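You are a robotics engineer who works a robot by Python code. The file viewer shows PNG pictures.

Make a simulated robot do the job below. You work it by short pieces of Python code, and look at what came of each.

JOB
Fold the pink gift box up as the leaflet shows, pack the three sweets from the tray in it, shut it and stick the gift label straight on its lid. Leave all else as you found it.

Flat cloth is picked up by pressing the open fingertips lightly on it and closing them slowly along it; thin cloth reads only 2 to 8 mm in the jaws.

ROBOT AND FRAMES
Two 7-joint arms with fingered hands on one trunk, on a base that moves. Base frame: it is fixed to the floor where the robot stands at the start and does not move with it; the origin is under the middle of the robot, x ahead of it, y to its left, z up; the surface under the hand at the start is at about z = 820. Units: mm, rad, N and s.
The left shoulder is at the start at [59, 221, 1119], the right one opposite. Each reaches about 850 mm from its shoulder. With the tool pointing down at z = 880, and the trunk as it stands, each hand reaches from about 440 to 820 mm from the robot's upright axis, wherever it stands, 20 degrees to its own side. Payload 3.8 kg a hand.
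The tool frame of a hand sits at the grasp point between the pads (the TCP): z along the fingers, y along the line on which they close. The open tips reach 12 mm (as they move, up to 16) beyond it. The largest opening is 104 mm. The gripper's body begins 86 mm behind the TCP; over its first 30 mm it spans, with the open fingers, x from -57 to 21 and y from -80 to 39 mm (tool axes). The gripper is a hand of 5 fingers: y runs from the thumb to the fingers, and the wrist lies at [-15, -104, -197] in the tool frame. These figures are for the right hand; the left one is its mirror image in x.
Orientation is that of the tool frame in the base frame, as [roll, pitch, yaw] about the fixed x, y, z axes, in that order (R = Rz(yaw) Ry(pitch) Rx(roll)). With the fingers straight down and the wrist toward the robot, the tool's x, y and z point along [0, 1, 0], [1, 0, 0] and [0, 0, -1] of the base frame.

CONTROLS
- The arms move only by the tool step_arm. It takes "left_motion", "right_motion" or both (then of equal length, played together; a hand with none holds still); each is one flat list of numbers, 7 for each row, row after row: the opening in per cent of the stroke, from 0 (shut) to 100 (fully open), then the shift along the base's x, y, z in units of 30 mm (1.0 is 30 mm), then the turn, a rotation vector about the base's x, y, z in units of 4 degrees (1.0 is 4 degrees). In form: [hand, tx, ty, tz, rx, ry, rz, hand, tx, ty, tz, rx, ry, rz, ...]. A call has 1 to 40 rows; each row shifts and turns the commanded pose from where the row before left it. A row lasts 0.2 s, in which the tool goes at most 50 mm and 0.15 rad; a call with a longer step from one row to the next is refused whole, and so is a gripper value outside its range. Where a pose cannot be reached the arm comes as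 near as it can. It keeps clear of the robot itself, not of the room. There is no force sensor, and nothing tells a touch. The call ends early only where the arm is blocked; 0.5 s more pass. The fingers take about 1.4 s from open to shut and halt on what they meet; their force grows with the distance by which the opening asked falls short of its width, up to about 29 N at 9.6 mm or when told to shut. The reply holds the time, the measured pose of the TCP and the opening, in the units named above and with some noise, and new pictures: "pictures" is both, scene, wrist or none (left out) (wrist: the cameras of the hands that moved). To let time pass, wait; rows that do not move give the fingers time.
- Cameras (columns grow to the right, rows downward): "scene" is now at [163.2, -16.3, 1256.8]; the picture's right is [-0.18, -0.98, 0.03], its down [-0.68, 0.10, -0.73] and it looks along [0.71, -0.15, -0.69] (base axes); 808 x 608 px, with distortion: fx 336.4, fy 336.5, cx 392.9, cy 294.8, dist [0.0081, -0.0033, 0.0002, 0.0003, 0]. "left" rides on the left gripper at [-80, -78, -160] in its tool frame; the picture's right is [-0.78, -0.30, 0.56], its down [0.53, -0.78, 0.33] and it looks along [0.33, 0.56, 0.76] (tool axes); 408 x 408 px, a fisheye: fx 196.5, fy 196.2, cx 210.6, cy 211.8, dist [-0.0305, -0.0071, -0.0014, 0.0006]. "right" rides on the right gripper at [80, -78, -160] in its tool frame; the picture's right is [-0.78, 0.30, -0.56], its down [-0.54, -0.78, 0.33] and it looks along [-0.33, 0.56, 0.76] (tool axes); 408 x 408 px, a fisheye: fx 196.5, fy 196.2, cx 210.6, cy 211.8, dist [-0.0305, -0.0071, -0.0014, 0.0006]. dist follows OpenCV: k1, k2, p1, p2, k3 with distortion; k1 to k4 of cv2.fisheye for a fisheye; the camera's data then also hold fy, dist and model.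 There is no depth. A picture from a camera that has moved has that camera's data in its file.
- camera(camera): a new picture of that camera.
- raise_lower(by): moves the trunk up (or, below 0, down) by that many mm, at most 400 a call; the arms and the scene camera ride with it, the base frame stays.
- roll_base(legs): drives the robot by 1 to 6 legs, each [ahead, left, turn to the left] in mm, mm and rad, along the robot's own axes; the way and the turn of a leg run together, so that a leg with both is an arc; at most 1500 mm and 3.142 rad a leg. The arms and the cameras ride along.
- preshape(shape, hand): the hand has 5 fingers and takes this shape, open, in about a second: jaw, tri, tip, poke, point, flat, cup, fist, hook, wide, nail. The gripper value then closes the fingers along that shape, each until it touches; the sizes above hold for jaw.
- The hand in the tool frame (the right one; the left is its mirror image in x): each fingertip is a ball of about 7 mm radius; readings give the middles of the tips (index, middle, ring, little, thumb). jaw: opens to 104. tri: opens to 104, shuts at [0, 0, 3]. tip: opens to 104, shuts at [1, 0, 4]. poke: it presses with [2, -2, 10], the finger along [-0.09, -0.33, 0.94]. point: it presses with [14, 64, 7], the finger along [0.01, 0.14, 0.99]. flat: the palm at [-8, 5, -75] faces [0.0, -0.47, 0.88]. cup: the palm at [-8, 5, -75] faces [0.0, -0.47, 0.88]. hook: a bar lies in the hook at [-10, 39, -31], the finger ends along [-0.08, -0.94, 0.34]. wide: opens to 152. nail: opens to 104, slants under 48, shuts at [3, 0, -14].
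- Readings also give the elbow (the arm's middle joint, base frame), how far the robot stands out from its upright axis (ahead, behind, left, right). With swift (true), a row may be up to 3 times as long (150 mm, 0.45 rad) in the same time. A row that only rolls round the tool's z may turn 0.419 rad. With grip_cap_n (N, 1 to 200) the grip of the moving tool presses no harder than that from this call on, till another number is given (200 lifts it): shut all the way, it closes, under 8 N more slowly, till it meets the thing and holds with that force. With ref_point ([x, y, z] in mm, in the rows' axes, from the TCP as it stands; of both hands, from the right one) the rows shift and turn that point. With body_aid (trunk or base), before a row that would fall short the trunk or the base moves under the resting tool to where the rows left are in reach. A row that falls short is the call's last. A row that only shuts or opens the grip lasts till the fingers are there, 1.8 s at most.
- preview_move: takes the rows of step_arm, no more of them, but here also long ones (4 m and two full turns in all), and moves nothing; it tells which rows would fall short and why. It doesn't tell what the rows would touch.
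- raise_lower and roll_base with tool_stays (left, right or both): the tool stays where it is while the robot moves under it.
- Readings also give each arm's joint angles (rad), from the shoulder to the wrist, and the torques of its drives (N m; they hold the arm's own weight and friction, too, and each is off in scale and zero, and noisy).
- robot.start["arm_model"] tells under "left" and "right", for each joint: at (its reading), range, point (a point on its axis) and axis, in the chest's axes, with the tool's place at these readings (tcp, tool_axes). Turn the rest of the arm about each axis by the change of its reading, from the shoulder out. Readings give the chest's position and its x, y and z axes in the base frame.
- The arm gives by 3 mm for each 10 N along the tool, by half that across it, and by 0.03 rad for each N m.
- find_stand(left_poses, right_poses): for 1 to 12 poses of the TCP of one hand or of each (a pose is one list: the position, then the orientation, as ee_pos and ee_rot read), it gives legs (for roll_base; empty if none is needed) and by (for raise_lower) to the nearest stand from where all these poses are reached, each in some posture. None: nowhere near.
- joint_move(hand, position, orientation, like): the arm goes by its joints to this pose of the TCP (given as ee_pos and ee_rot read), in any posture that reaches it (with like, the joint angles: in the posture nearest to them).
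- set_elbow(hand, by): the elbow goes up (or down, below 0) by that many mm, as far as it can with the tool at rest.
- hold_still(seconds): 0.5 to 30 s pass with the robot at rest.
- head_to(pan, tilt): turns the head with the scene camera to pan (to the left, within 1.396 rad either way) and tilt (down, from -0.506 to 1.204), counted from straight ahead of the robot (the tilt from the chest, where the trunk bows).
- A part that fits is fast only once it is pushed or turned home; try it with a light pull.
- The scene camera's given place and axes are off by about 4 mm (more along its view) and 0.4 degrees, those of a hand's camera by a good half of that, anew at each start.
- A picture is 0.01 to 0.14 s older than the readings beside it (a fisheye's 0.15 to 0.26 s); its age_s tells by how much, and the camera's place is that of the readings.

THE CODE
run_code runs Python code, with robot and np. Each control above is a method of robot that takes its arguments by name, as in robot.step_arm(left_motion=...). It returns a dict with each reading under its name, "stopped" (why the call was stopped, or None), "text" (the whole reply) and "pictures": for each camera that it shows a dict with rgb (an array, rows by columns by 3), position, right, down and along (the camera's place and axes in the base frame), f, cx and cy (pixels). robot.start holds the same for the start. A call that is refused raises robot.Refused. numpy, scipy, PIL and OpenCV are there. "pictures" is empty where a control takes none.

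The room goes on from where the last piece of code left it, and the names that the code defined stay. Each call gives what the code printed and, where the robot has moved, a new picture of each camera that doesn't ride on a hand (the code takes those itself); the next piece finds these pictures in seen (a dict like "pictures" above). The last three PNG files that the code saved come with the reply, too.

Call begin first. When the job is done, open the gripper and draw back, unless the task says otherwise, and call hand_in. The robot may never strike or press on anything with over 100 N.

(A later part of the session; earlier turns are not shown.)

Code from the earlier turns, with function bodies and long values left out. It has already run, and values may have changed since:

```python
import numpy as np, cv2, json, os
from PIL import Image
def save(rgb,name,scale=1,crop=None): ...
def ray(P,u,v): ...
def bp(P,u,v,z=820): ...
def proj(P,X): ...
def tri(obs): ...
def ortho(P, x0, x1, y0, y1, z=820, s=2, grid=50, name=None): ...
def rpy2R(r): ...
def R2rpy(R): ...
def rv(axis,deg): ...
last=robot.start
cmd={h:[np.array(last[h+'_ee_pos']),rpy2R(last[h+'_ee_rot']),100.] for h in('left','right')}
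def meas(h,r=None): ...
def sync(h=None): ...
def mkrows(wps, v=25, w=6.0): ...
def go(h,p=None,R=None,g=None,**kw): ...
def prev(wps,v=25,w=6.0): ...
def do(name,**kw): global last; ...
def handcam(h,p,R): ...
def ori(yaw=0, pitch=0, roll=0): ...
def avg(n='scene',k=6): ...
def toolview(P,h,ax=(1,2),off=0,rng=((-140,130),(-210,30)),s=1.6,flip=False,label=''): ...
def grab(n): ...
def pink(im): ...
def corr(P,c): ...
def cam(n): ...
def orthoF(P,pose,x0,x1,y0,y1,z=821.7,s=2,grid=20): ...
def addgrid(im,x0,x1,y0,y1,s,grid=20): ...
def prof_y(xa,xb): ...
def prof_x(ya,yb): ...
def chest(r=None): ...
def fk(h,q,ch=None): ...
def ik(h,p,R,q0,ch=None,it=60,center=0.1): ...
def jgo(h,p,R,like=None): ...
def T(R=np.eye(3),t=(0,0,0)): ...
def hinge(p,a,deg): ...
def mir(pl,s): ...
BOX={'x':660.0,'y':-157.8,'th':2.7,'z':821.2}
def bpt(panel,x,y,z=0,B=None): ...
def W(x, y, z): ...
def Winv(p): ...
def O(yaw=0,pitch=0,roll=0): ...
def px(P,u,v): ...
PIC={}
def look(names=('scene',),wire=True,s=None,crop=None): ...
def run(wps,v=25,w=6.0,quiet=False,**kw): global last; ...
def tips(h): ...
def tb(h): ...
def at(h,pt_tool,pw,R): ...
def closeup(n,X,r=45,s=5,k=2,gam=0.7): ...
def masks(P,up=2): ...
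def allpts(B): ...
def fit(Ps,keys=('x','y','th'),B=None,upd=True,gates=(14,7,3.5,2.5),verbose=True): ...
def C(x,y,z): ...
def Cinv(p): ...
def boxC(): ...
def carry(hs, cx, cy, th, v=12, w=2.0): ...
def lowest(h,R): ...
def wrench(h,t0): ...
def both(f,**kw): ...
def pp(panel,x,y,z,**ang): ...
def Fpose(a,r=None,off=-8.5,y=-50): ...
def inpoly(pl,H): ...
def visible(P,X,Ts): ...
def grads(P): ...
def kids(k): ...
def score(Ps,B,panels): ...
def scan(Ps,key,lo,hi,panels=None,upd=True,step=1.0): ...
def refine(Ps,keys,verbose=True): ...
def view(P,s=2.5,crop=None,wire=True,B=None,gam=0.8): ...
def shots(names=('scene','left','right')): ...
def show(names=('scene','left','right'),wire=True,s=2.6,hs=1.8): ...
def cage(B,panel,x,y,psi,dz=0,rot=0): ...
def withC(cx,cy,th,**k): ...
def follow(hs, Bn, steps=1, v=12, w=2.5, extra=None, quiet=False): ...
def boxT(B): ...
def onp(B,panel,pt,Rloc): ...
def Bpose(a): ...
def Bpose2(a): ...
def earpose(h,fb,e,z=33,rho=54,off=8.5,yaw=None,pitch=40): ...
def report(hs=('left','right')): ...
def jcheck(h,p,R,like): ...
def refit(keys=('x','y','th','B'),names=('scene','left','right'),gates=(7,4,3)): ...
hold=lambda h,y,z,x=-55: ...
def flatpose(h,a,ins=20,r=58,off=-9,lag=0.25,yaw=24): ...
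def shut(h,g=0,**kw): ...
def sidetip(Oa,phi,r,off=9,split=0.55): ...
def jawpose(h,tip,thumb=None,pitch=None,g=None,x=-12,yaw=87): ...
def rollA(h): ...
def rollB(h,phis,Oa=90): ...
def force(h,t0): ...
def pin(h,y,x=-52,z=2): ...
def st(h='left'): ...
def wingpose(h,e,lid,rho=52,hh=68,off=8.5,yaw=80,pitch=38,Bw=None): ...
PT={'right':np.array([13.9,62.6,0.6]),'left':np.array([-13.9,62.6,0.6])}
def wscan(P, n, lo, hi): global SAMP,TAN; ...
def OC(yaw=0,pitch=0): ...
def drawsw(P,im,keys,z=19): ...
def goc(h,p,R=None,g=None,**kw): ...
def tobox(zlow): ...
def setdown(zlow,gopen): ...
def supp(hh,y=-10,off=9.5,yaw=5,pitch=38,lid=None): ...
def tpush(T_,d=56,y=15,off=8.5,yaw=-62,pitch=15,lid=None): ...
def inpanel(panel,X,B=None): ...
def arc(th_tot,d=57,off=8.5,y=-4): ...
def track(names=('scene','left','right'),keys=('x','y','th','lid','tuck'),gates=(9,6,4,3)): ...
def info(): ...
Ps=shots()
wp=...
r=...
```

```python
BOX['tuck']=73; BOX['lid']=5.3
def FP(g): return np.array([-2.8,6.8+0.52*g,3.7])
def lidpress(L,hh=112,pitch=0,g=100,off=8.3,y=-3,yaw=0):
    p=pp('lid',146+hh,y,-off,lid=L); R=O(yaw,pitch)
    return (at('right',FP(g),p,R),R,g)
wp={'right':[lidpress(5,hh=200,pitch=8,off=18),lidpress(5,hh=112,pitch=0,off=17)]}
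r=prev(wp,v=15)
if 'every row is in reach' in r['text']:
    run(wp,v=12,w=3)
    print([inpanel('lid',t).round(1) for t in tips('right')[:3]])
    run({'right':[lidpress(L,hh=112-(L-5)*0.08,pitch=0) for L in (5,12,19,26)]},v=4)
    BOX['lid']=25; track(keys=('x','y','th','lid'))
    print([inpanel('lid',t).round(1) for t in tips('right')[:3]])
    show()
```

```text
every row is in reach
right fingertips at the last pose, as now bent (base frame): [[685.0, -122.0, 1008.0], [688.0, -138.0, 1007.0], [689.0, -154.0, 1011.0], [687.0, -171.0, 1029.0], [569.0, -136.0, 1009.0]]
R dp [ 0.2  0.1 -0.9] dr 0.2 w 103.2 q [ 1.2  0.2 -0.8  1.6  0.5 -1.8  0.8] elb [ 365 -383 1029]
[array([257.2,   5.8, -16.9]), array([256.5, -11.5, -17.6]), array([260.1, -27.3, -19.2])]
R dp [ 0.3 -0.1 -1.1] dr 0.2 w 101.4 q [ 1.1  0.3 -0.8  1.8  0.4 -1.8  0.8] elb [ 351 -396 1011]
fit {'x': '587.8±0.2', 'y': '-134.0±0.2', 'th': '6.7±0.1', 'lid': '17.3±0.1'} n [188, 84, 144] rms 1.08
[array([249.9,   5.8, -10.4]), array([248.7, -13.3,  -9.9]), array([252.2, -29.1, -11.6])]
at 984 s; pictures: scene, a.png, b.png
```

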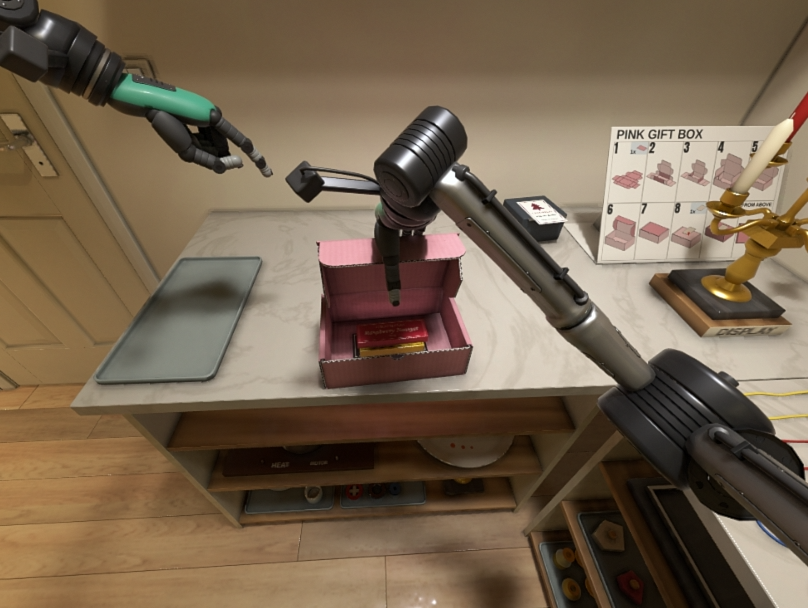

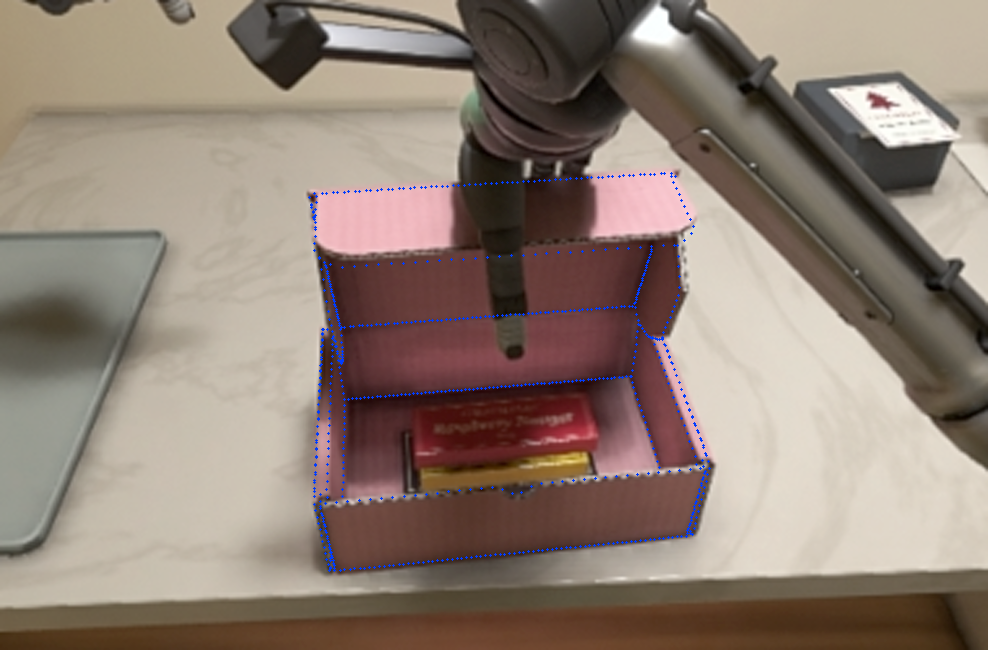

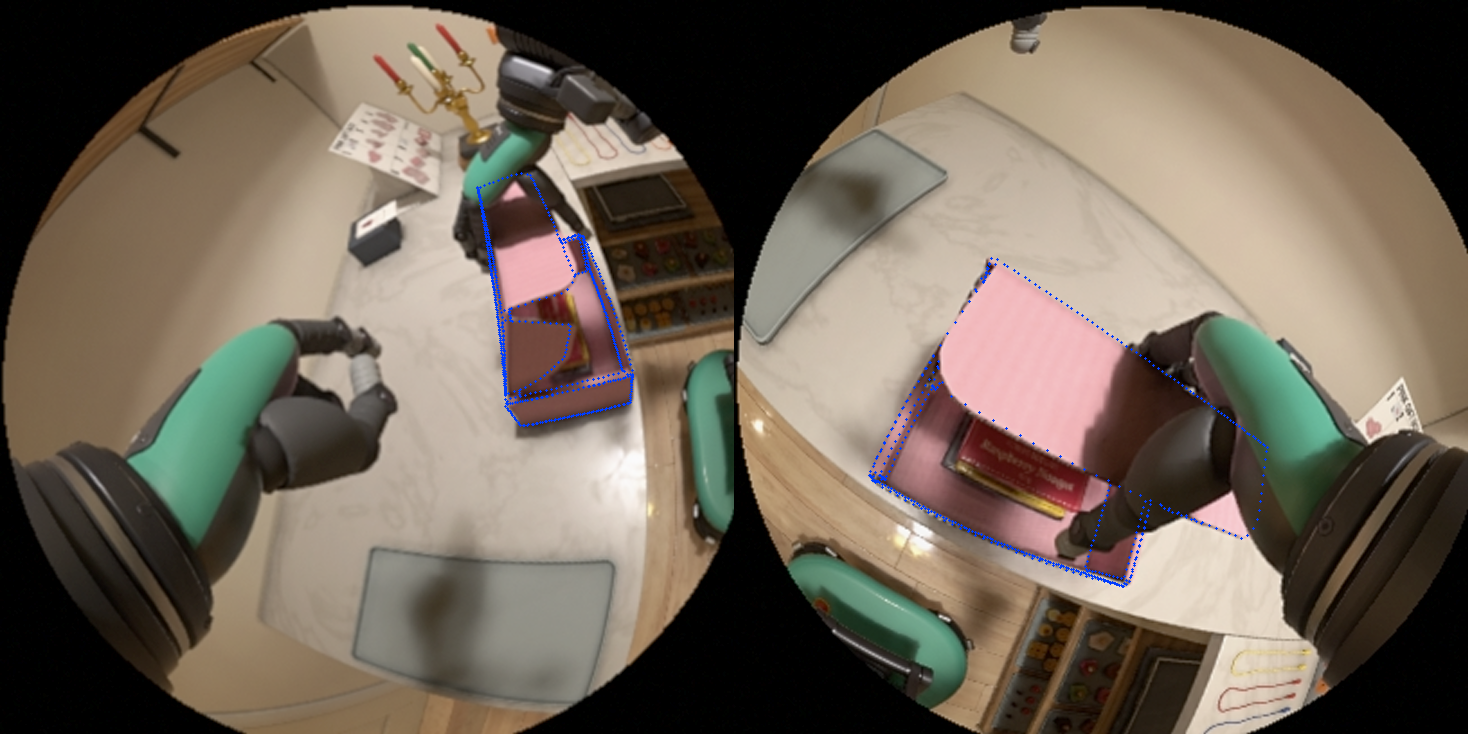

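```python
BOX['tuck']=71
def lidnow():
    return np.mean([inpanel('lid',t) for t in tips('right')[:2]],0)
for k in range(3):
    c=lidnow(); L=BOX['lid']
    run({'right':[lidpress(L+5,hh=c[0]-146-4,off=9.5,y=-3,yaw=0)]},v=2,quiet=True)
    BOX['lid']=L+4; track(keys=('x','y','th','lid'),gates=(6,4,3)); print('  ',lidnow().round(1),(meas('right')[0]-cmd['right'][0]).round(1),boxC())
show()
```

```text
fit {'x': '588.7±0.2', 'y': '-133.8±0.2', 'th': '6.2±0.1', 'lid': '20.8±0.1'} n [163, 91, 194] rms 1.07
   [246.5  -3.1  -6.5] [ 0.5 -0.5  0.2] (array([97.9, 27.3]), 3.5)
fit {'x': '589.1±0.3', 'y': '-134.5±0.2', 'th': '5.9±0.1', 'lid': '23.3±0.1'} n [160, 100, 163] rms 1.13
   [242.5  -1.5  -5.3] [-0.2  0.1 -0.8] (array([98.2, 26.6]), 3.2)
fit {'x': '588.3±0.3', 'y': '-133.8±0.2', 'th': '6.3±0.1', 'lid': '25.1±0.1'} n [168, 98, 154] rms 1.29
   [239.   -3.6  -7.6] [ 1.7 -0.2  1. ] (array([97.4, 27.3]), 3.6)
at 988 s; pictures: scene, a.png, b.png
```

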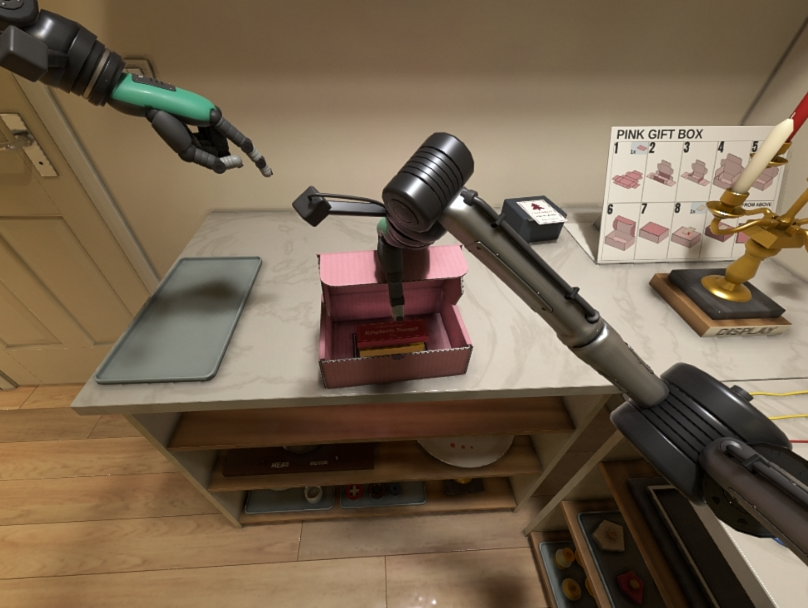

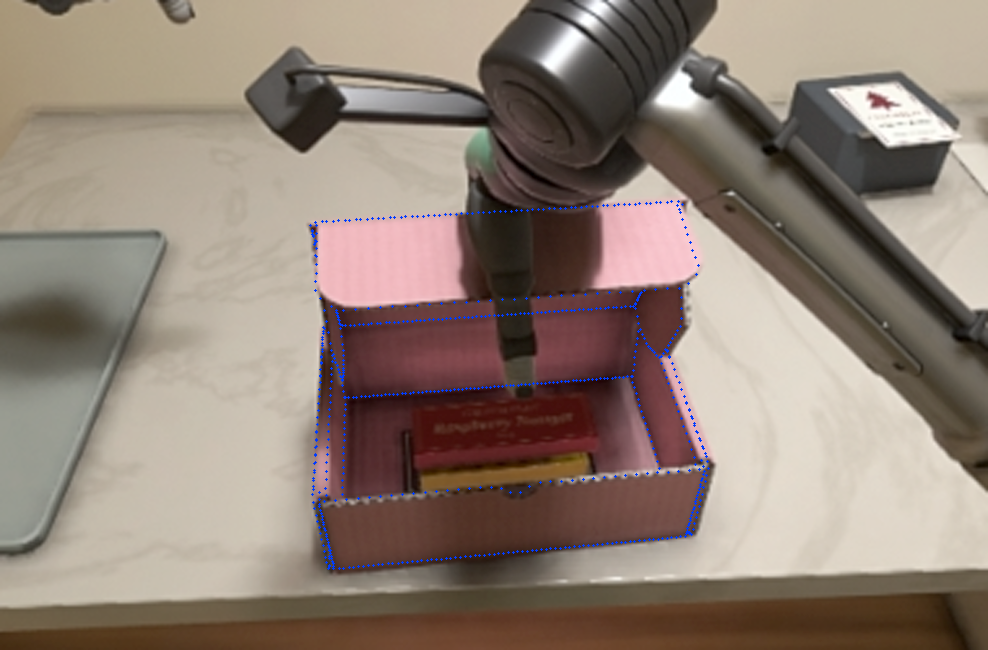

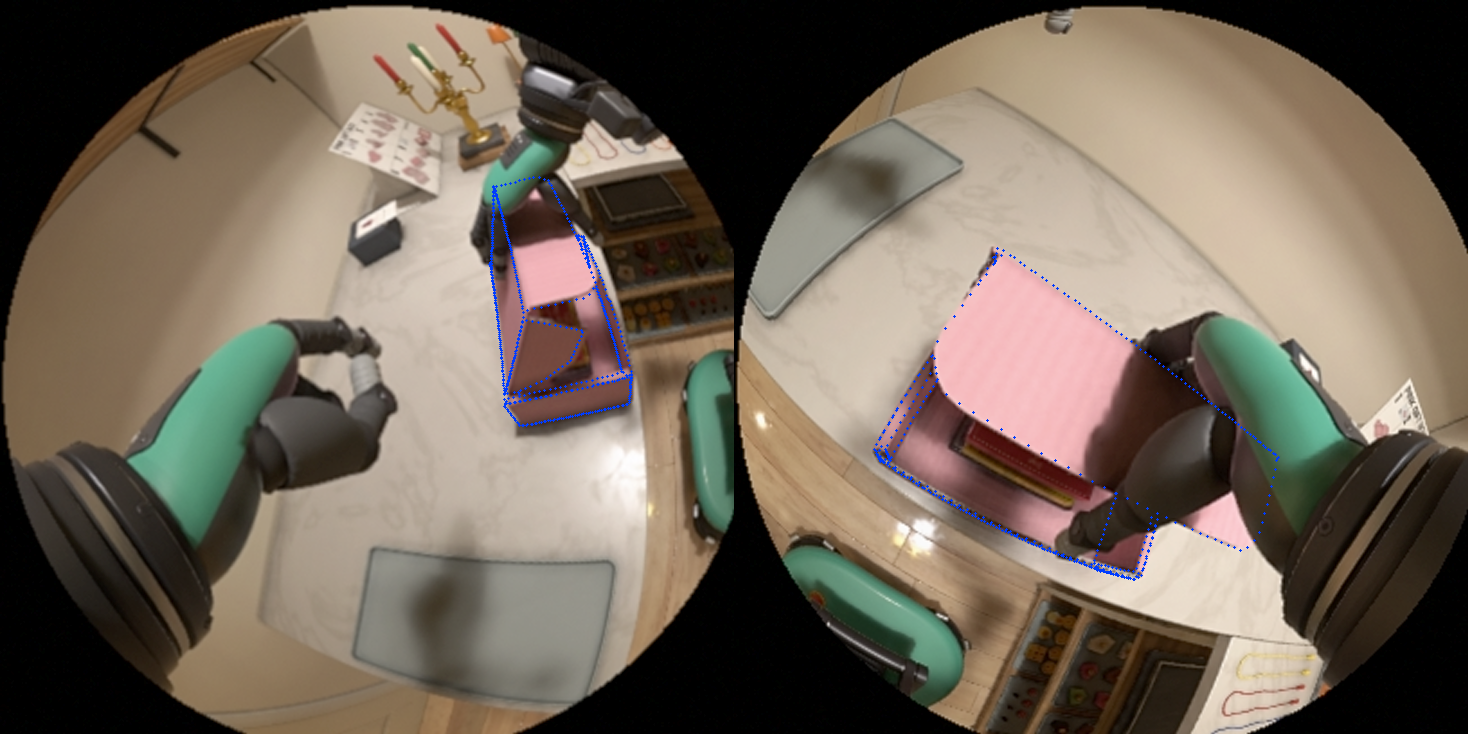

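```python
for Lc in (33,40,47,54):
    run({'right':[lidpress(Lc,hh=92,off=8.3,y=-3,yaw=0)]},v=2.5,quiet=True)
    BOX['lid']=Lc-1.5; track(keys=('x','y','th','lid'),gates=(6,4,3)); print('  ',lidnow().round(1),(meas('right')[0]-cmd['right'][0]).round(1),boxC())
    if boxC()[0][0]<85: break
show()
```

```text
fit {'x': '584.8±0.2', 'y': '-134.3±0.2', 'th': '6.9±0.1', 'lid': '28.5±0.1'} n [159, 113, 121] rms 1.01
   [238.4  -4.5  -7.5] [ 0.6 -0.7  1.3] (array([94., 27.]), 4.2)
fit {'x': '579.8±0.2', 'y': '-133.1±0.2', 'th': '7.4±0.1', 'lid': '35.6±0.1'} n [164, 99, 106] rms 0.93
   [235.7  -5.3  -6.5] [ 1.  -0.2  0.5] (array([89. , 28.5]), 4.7)
fit {'x': '574.0±0.2', 'y': '-133.2±0.2', 'th': '8.0±0.1', 'lid': '44.1±0.1'} n [148, 105, 154] rms 0.83
   [235.7  -2.7  -7.6] [0.3 0.6 0.7] (array([83.2, 28.6]), 5.3)
at 993 s; pictures: scene, a.png, b.png
```

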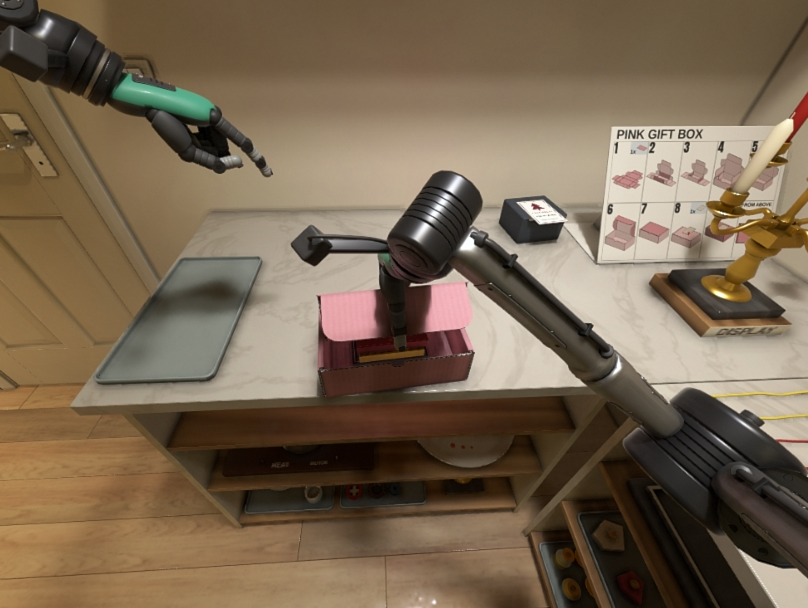

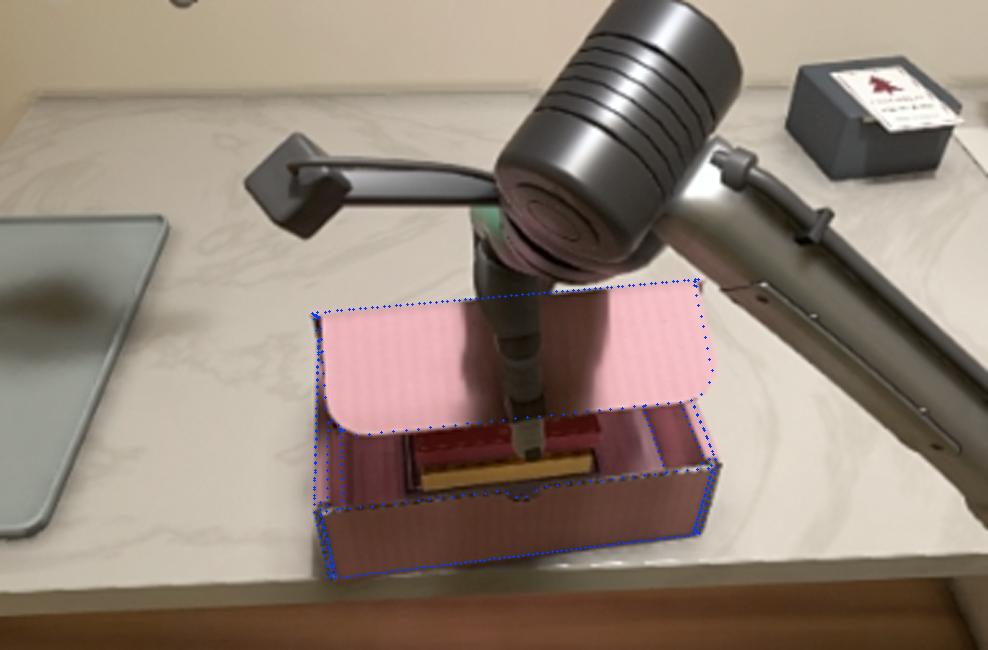

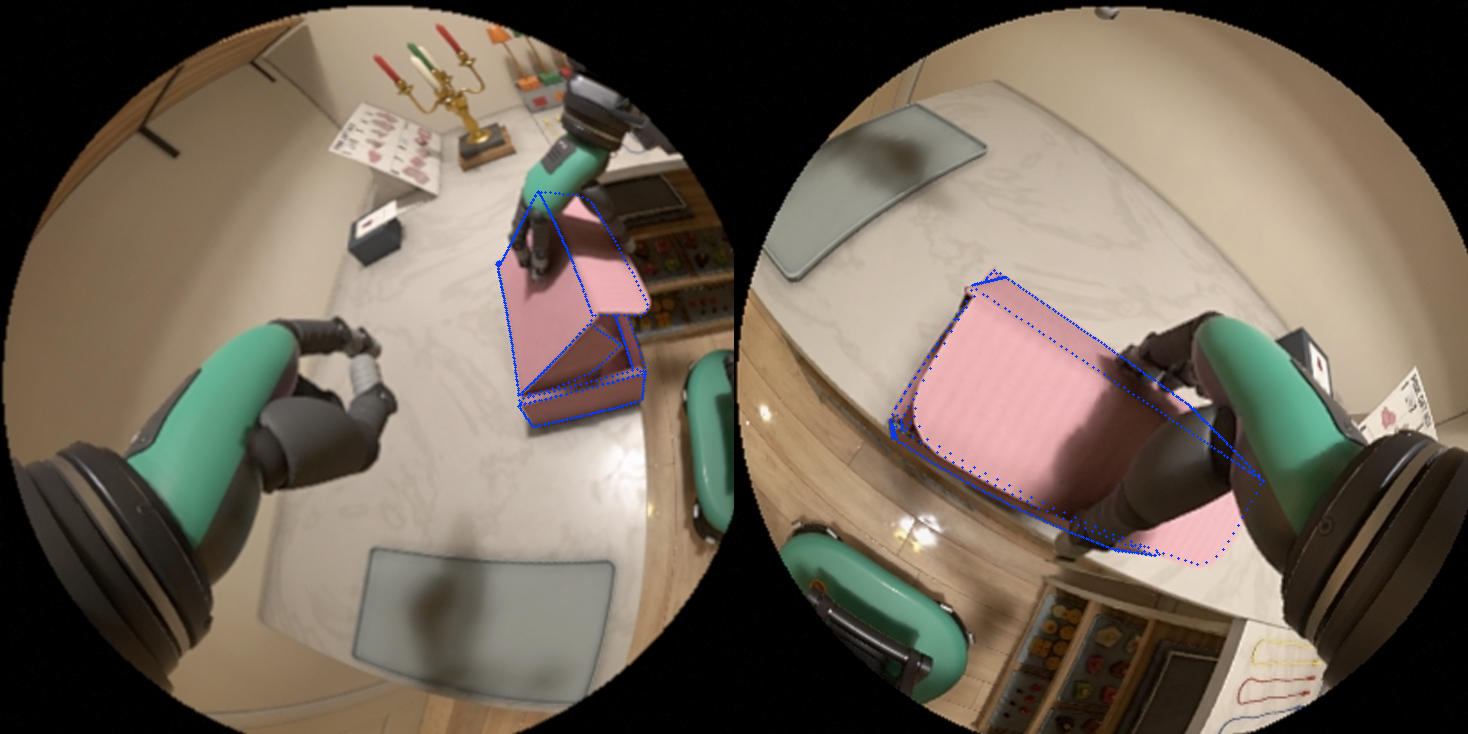

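```python
for Lc,hh in ((49,87.5),(53,85.5)):
    run({'right':[lidpress(Lc,hh=hh,off=8.0,y=-3,yaw=0)]},v=2,quiet=True)
    BOX['lid']=Lc-1.5; track(keys=('x','y','th','lid'),gates=(6,4,3)); print('  ',lidnow().round(1),(meas('right')[0]-cmd['right'][0]).round(1),boxC())
def stop(x=84.5,y=0,z=62,yaw=-92,pitch=8):
    R=O(yaw,pitch); return (at('left',PT['left'],W(x,y,z),R),R,None)
wp={'left':[stop(105,110,190),stop(102,10,90),stop(98,0,62)]}
r=prev(wp,v=20)
if 'every row is in reach' in r['text']:
    run(wp,v=16,w=5)
    print(tb('left'))
    track(keys=('x','y','th','lid'),gates=(6,4,3)); show()
```

```text
fit {'x': '573.6±0.2', 'y': '-133.2±0.2', 'th': '7.9±0.1', 'lid': '47.2±0.1'} n [234, 103, 150] rms 0.82
   [234.4  -3.4  -5.5] [ 0.2 -0.5  0.5] (array([82.9, 28.6]), 5.2)
fit {'x': '569.5±0.2', 'y': '-133.5±0.2', 'th': '8.7±0.1', 'lid': '52.2±0.2'} n [163, 105, 125] rms 0.81
   [231.6  -3.8  -7.4] [ 0.2 -0.4  1.1] (array([78.8, 28.6]), 6.0)
every row is in reach
left fingertips at the last pose, as now bent (base frame): [[667.0, -118.0, 880.0], [682.0, -38.0, 928.0], [697.0, -33.0, 932.0], [708.0, -31.0, 936.0], [660.0, -83.0, 902.0]]
L dp [ 0.5  0.4 -0.8] dr 0.3 w 0.0 q [ 1.4  0.3 -1.2  0.7  1.9 -1.2 -1.3] elb [ 356  163 1080]
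[[ 98.4  -0.   60.6]
 [126.1  76.9 108. ]
 [141.2  80.3 112.8]
 [153.   80.7 116.2]
 [ 96.4  36.2  83.1]]
fit {'x': '565.0±0.1', 'y': '-133.8±0.2', 'th': '9.5±0.1', 'lid': '49.6±0.2'} n [131, 106, 102] rms 0.74
at 1002 s; pictures: scene, a.png, b.png
```

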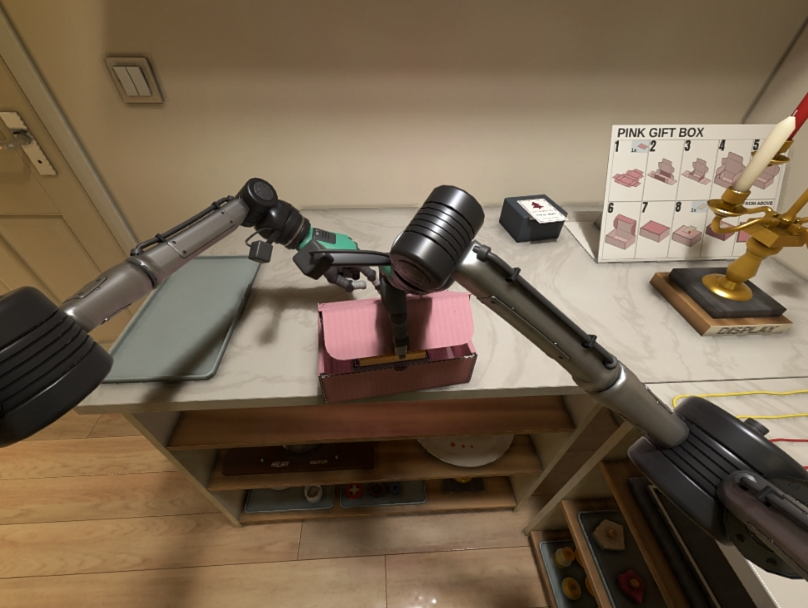

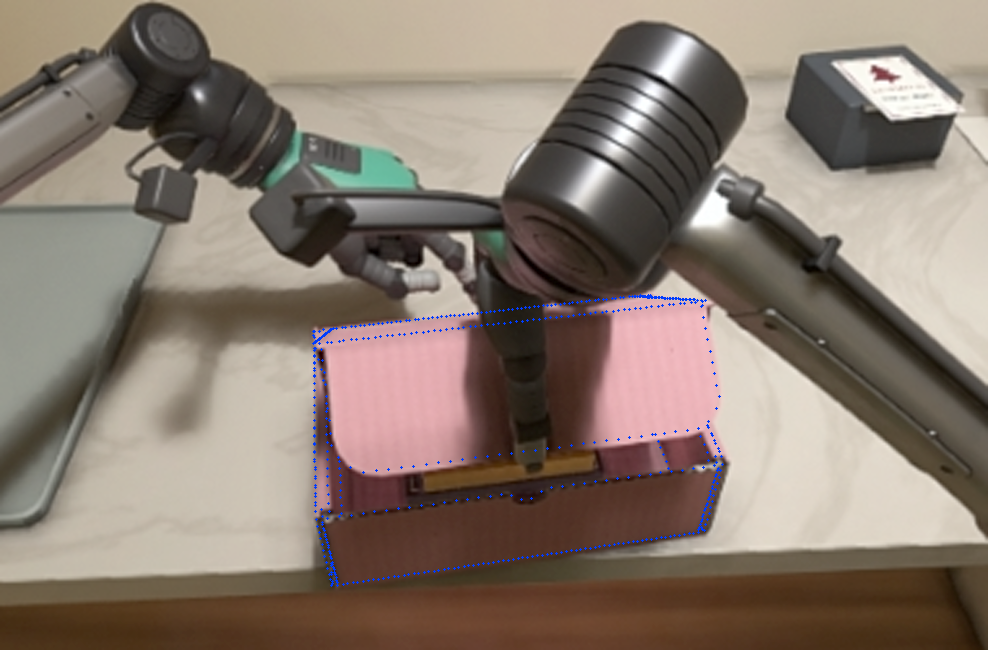

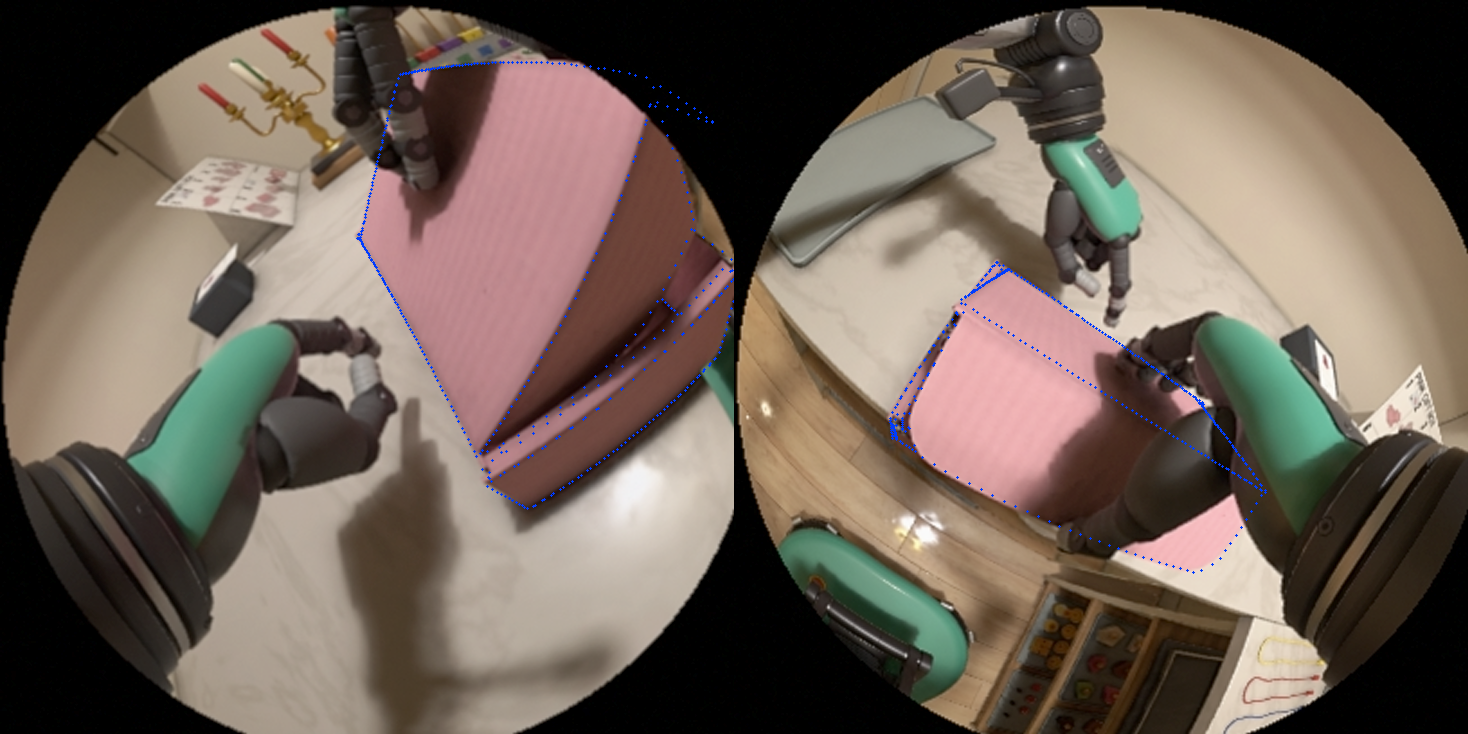

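```python
def corner(L,T_,hh=88,d=48,off=7.5,offt=9.0,y=0):
    f=Winv(pp('lid',146+hh,y,-off,lid=L)); t=Winv(pp('tuck',290+d,y,-offt,lid=L,tuck=T_))
    v=f-t; n=np.hypot(v[0],v[2]); pit=np.degrees(np.arctan2(v[2],v[0])+np.arcsin(1.7/n))
    g=(n/2-7.0)/0.52; R=O(0,pit)
    return (at('right',[0,0,2.9],W(*((f+t)/2)),R),R,float(min(g,100))),pit
def cinfo():
    T_=tips('right')
    print('  fing',lidnow().round(1),'thumb',inpanel('tuck',T_[4]).round(1),'tuck tip',Winv(pp('tuck',357,0,0)).round(1),'dpR',(meas('right')[0]-cmd['right'][0]).round(1),'w',last['right_gripper_width'],round(cmd['right'][2]*1.04,1),'stop',tb('left')[0],boxC())
track(keys=('x','y','th','lid'),gates=(6,4,3)); cinfo()
hh0=lidnow()[0]-146
for a in ((50,71,hh0,62,7.5,16),(50,71,hh0,50,7.5,11),(50,90,hh0,48),(52,105,hh0,46),(60,106,hh0,45),(67,105,hh0,44)):
    w_,pit=corner(*a); print(a[:2],round(pit,1),round(w_[2],1))
wp={'right':[corner(50,71,hh0,62,7.5,16)[0],corner(50,71,hh0,50,7.5,11)[0]],'left':[stop(88,0,62),stop(85,0,62)]}
r=prev(wp,v=6,w=2)
if 'every row is in reach' in r['text']:
    run(wp,v=6,w=2)
    track(gates=(6,4,3)); cinfo(); show()
```

```text
fit {'x': '565.1±0.1', 'y': '-133.8±0.2', 'th': '9.5±0.1', 'lid': '49.5±0.2'} n [136, 103, 105] rms 0.82
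  fing [226.5  -4.4  -8. ] thumb [358.    1.   -3.3] tuck tip [-94.5   0.  131.6] dpR [-0.3 -0.8  0.8] w 91.3 104.0 stop [102.8  -1.7  60.6] (array([74.4, 28.4]), 6.8)
(50, 71) -7.0 98.1
(50, 71) -9.0 86.2
(50, 90) -1.0 74.3
(52, 105) 5.7 64.5
(60, 106) 13.4 63.5
(67, 105) 19.5 63.6
every row is in reach
left fingertips at the last pose, as now bent (base frame): [[650.0, -119.0, 881.0], [664.0, -39.0, 928.0], [678.0, -33.0, 933.0], [690.0, -31.0, 937.0], [642.0, -84.0, 903.0]]
right fingertips at the last pose, as now bent (base frame): [[586.0, -125.0, 950.0], [589.0, -141.0, 949.0], [594.0, -157.0, 953.0], [596.0, -173.0, 972.0], [477.0, -148.0, 969.0]]
R dp [ 0.4 -0.2  0.7] dr 0.2 w 92.2 q [ 1.   0.3 -0.8  1.9  0.6 -1.9  0.8] elb [ 338 -407  988]
L dp [0.  1.5 0. ] dr 0.2 w 0.0 q [ 1.4  0.4 -1.2  0.9  1.9 -1.2 -1.2] elb [ 346  190 1073]
fit {'x': '563.2±0.1', 'y': '-134.3±0.2', 'th': '9.9±0.1', 'lid': '49.5±0.1', 'tuck': '68.5±0.6'} n [147, 104, 129] rms 0.74
  fing [224.4  -2.4  -7.9] thumb [336.3  -0.   -1.7] tuck tip [-96.1   0.  134. ] dpR [ 0.4 -0.2  0.7] w 92.2 89.7 stop [87.2  0.7 61.3] (array([72.4, 28. ]), 7.2)
at 1008 s; pictures: scene, a.png, b.png
```

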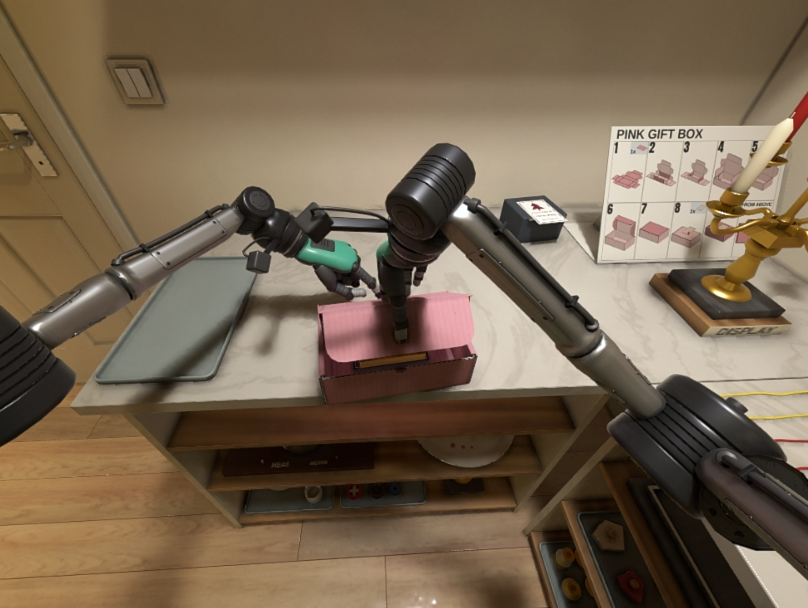

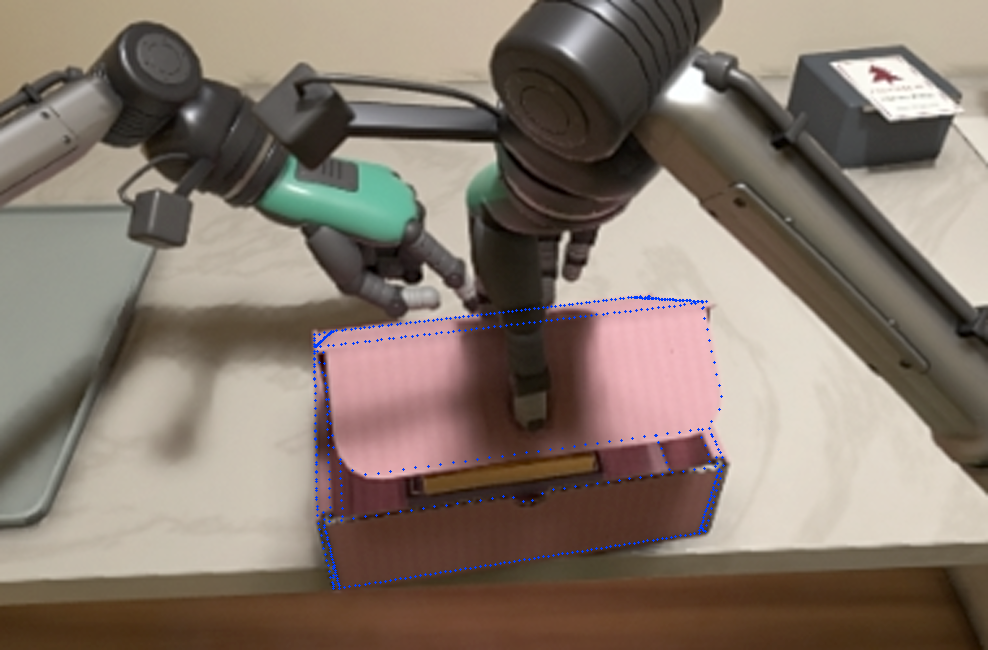

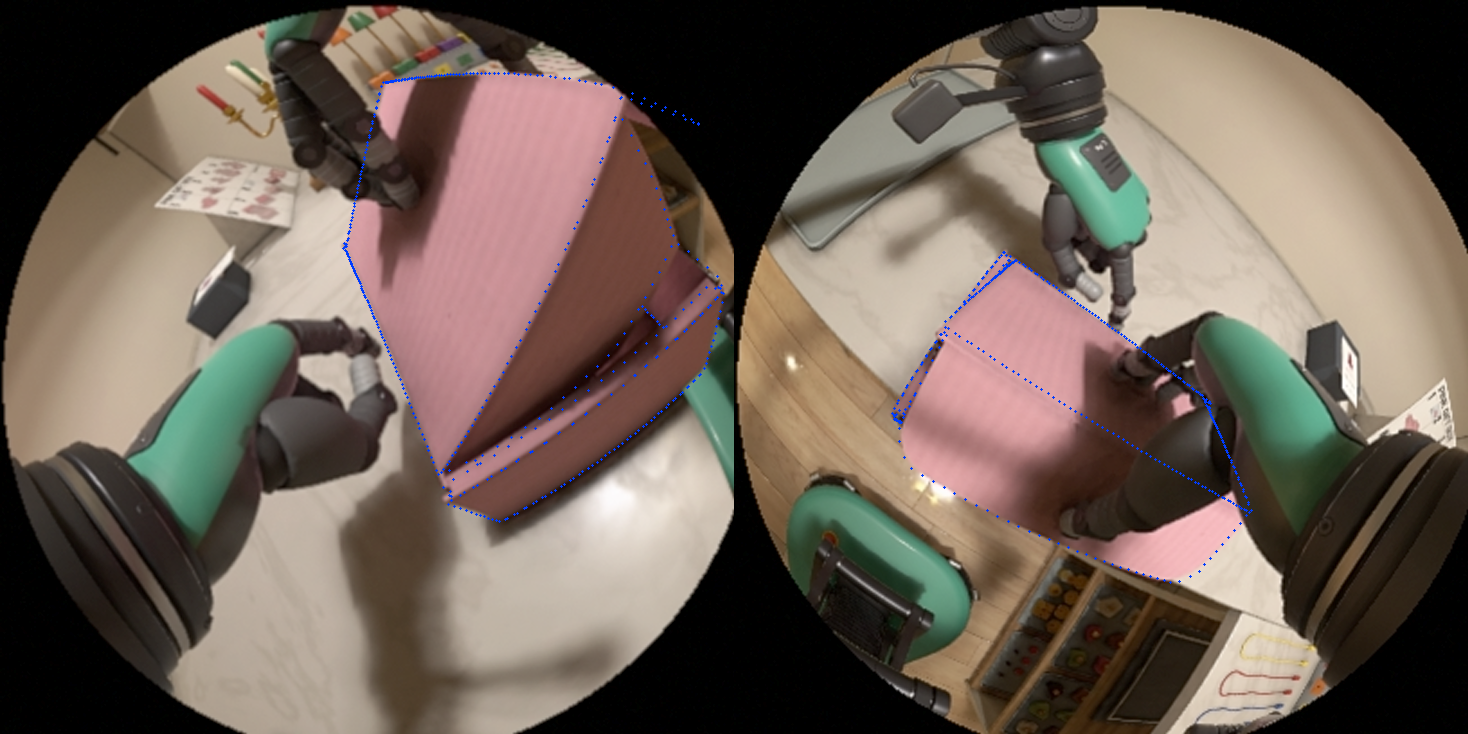

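```python
for k in range(3):
    r=do('camera',camera='right'); print(last['right_fingertips'],last['right_gripper_width'])
print(tb('right'))
def mark(n,X,im,s,crop):
    for u,v in (proj(PIC[n],np.atleast_2d(X))-[crop[0],crop[1]]+0.5)*s-0.5: cv2.circle(im,(int(u),int(v)),4,(0,255,0),-1)
    return im
ims=[]
for n,X,r_,s_ in (('right',tips('right')[4],70,4),('scene',tips('right')[4],70,4)):
    P=PIC[n]; c=proj(P,X).astype(int); crop=(c[0]-r_,c[1]-r_,c[0]+r_,c[1]+r_)
    ims.append(mark(n,tips('right'),view(P,s=s_,crop=crop),s_,crop))
Image.fromarray(np.hstack(ims)).save('a.png')
```

```text
[[6.5, 50.4, 5.5], [-10.9, 53.7, 4.3], [-27.0, 51.1, 0.1], [-43.3, 51.1, -15.9], [-0.6, -46.1, 4.9]] 92.2
[[6.5, 50.4, 5.5], [-10.9, 53.7, 4.3], [-27.0, 51.1, 0.1], [-43.3, 51.1, -15.9], [-0.6, -46.1, 4.9]] 92.2
[[6.5, 50.4, 5.5], [-10.9, 53.7, 4.3], [-27.0, 51.1, 0.1], [-43.3, 51.1, -15.9], [-0.6, -46.1, 4.9]] 92.2
[[ 16.5   6.3 129.5]
 [ 19.9 -11.1 130.2]
 [ 17.8 -27.2 134.7]
 [ 20.2 -43.5 150.4]
 [-78.7  -0.  145.3]]
at 1008 s; pictures: a.png
```

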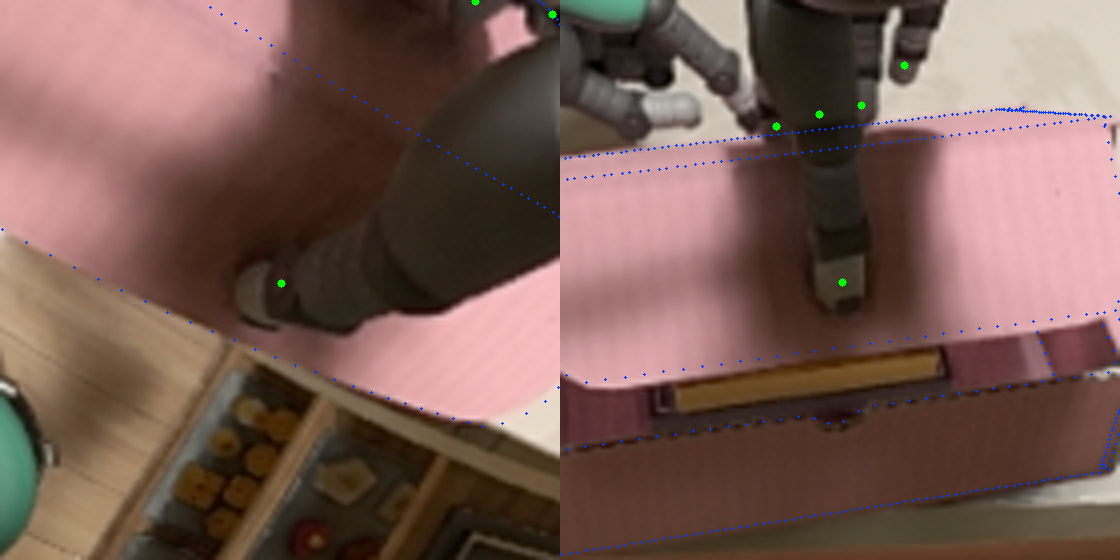

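```python
hh0=80
run({'right':[corner(50.5,t,hh0,48)[0] for t in (76,84,92)]},v=2.5,w=1.5,quiet=True)
BOX['tuck']=88; Ps=shots(); scan(Ps,'tuck',60,120); fit(Ps,keys=('x','y','th','lid','tuck'),gates=(6,4,3)); cinfo()
run({'right':[corner(51,t,hh0,46)[0] for t in (99,106)]},v=2.5,w=1.5,quiet=True)
BOX['tuck']=102; Ps=shots(); scan(Ps,'tuck',70,125); fit(Ps,keys=('x','y','th','lid','tuck'),gates=(6,4,3)); cinfo()
show()
```

```text
tuck [(86.0, 53.6), (120.0, 12.3), (118.0, 12.3)]
fit {'x': '567.1±0.2', 'y': '-134.2±0.2', 'th': '9.8±0.1', 'lid': '51.7±0.1', 'tuck': '84.7±0.7'} n [161, 109, 126] rms 0.74
  fing [228.   -3.3  -7.3] thumb [335.5  -0.6  -5.9] tuck tip [-86.4  -0.  112.8] dpR [-0.1 -1.3  1.1] w 77.0 76.5 stop [83.1  1.1 61.3] (array([76.3, 28. ]), 7.1)
tuck [(104.0, 89.5), (73.0, 28.8), (70.0, 28.4)]
fit {'x': '571.2±0.2', 'y': '-133.1±0.2', 'th': '10.1±0.1', 'lid': '51.7±0.2', 'tuck': '99.9±1.1'} n [108, 108, 118] rms 0.87
  fing [229.7  -3.   -5.9] thumb [336.3  -0.8  -7.2] tuck tip [-72.   -0.  102.4] dpR [-1.1 -0.4  0.1] w 65.4 66.8 stop [78.9  0.1 61.4] (array([80.5, 28.9]), 7.4)
at 1012 s; pictures: scene, a.png, b.png
```

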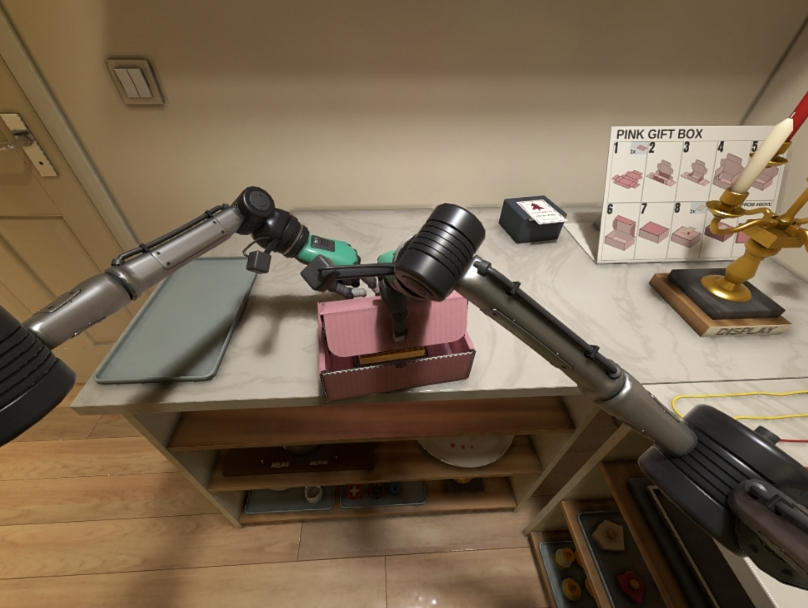

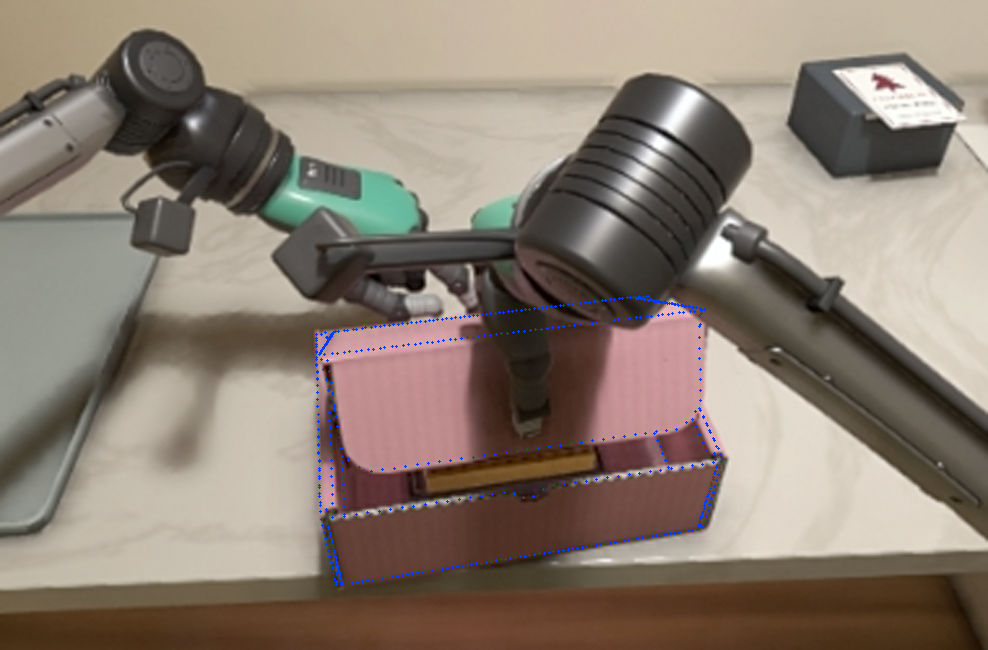

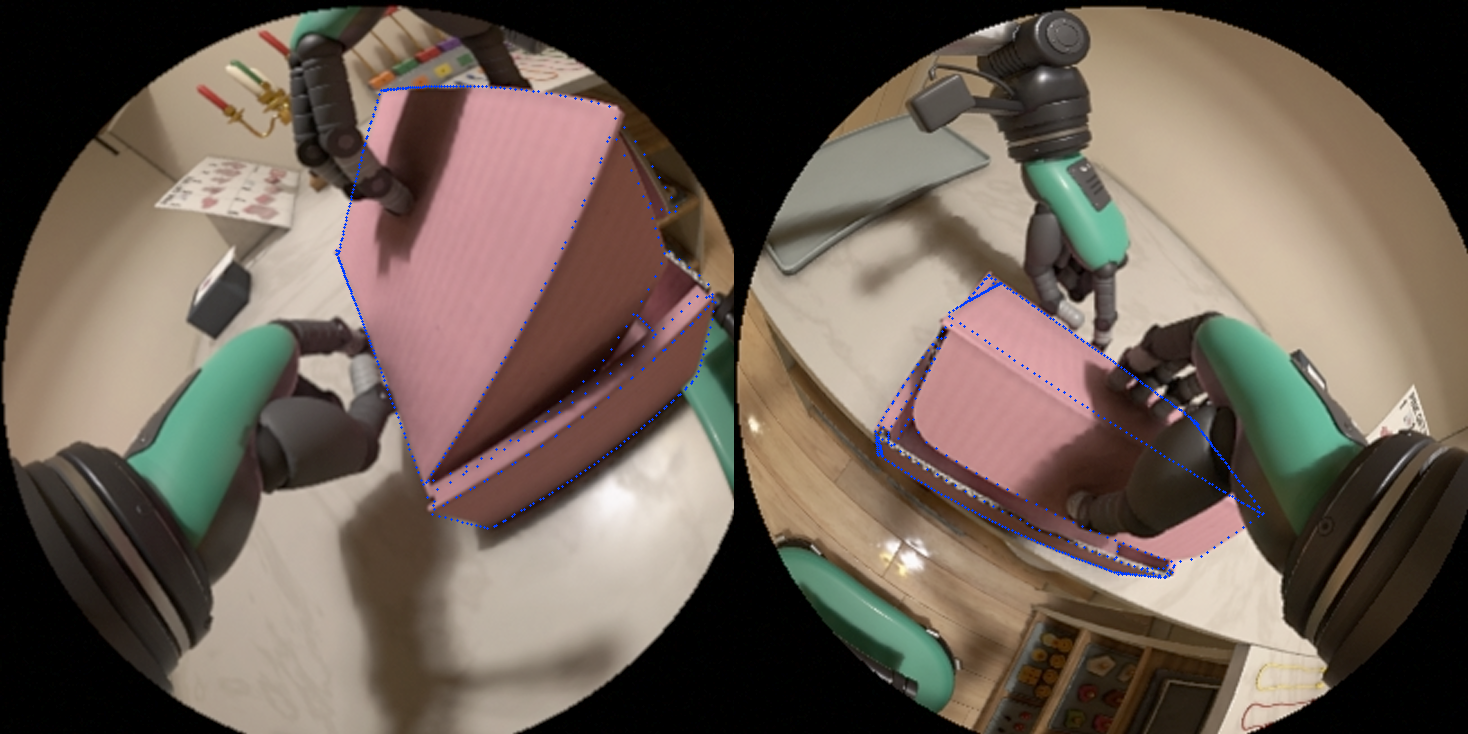

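```python
hh0=82
run({'right':[corner(L,106,hh0,45)[0] for L in (53,56,58.5)]},v=2.5,w=1.5,quiet=True)
BOX['lid']=58.5; BOX['tuck']=103
Ps=shots(); fit(Ps,keys=('x','y','th','lid'),gates=(6,4,3)); scan(Ps,'tuck',85,125); scan(Ps,'F',75,100,panels=['F']); cinfo()
print('wall top',Winv(pp('F',-146.8,0,0)).round(1))
show(s=3.2)
```

```text
fit {'x': '571.9±0.2', 'y': '-132.7±0.2', 'th': '10.0±0.1', 'lid': '58.6±0.2'} n [78, 93, 137] rms 0.92
tuck [(99.0, 69.4), (90.0, 56.4), (109.0, 29.4)]
F [(89.0, 77.7), (75.0, 25.3)]
  fing [230.2  -3.1  -7.7] thumb [336.2  -1.   -7.4] tuck tip [-75.4   0.   85.1] dpR [-1.5 -0.3  1.6] w 66.2 64.9 stop [79.1  1.6 61.4] (array([81.2, 29.2]), 7.3)
wall top [-75.1   0.   74.2]
at 1014 s; pictures: scene, a.png, b.png
```

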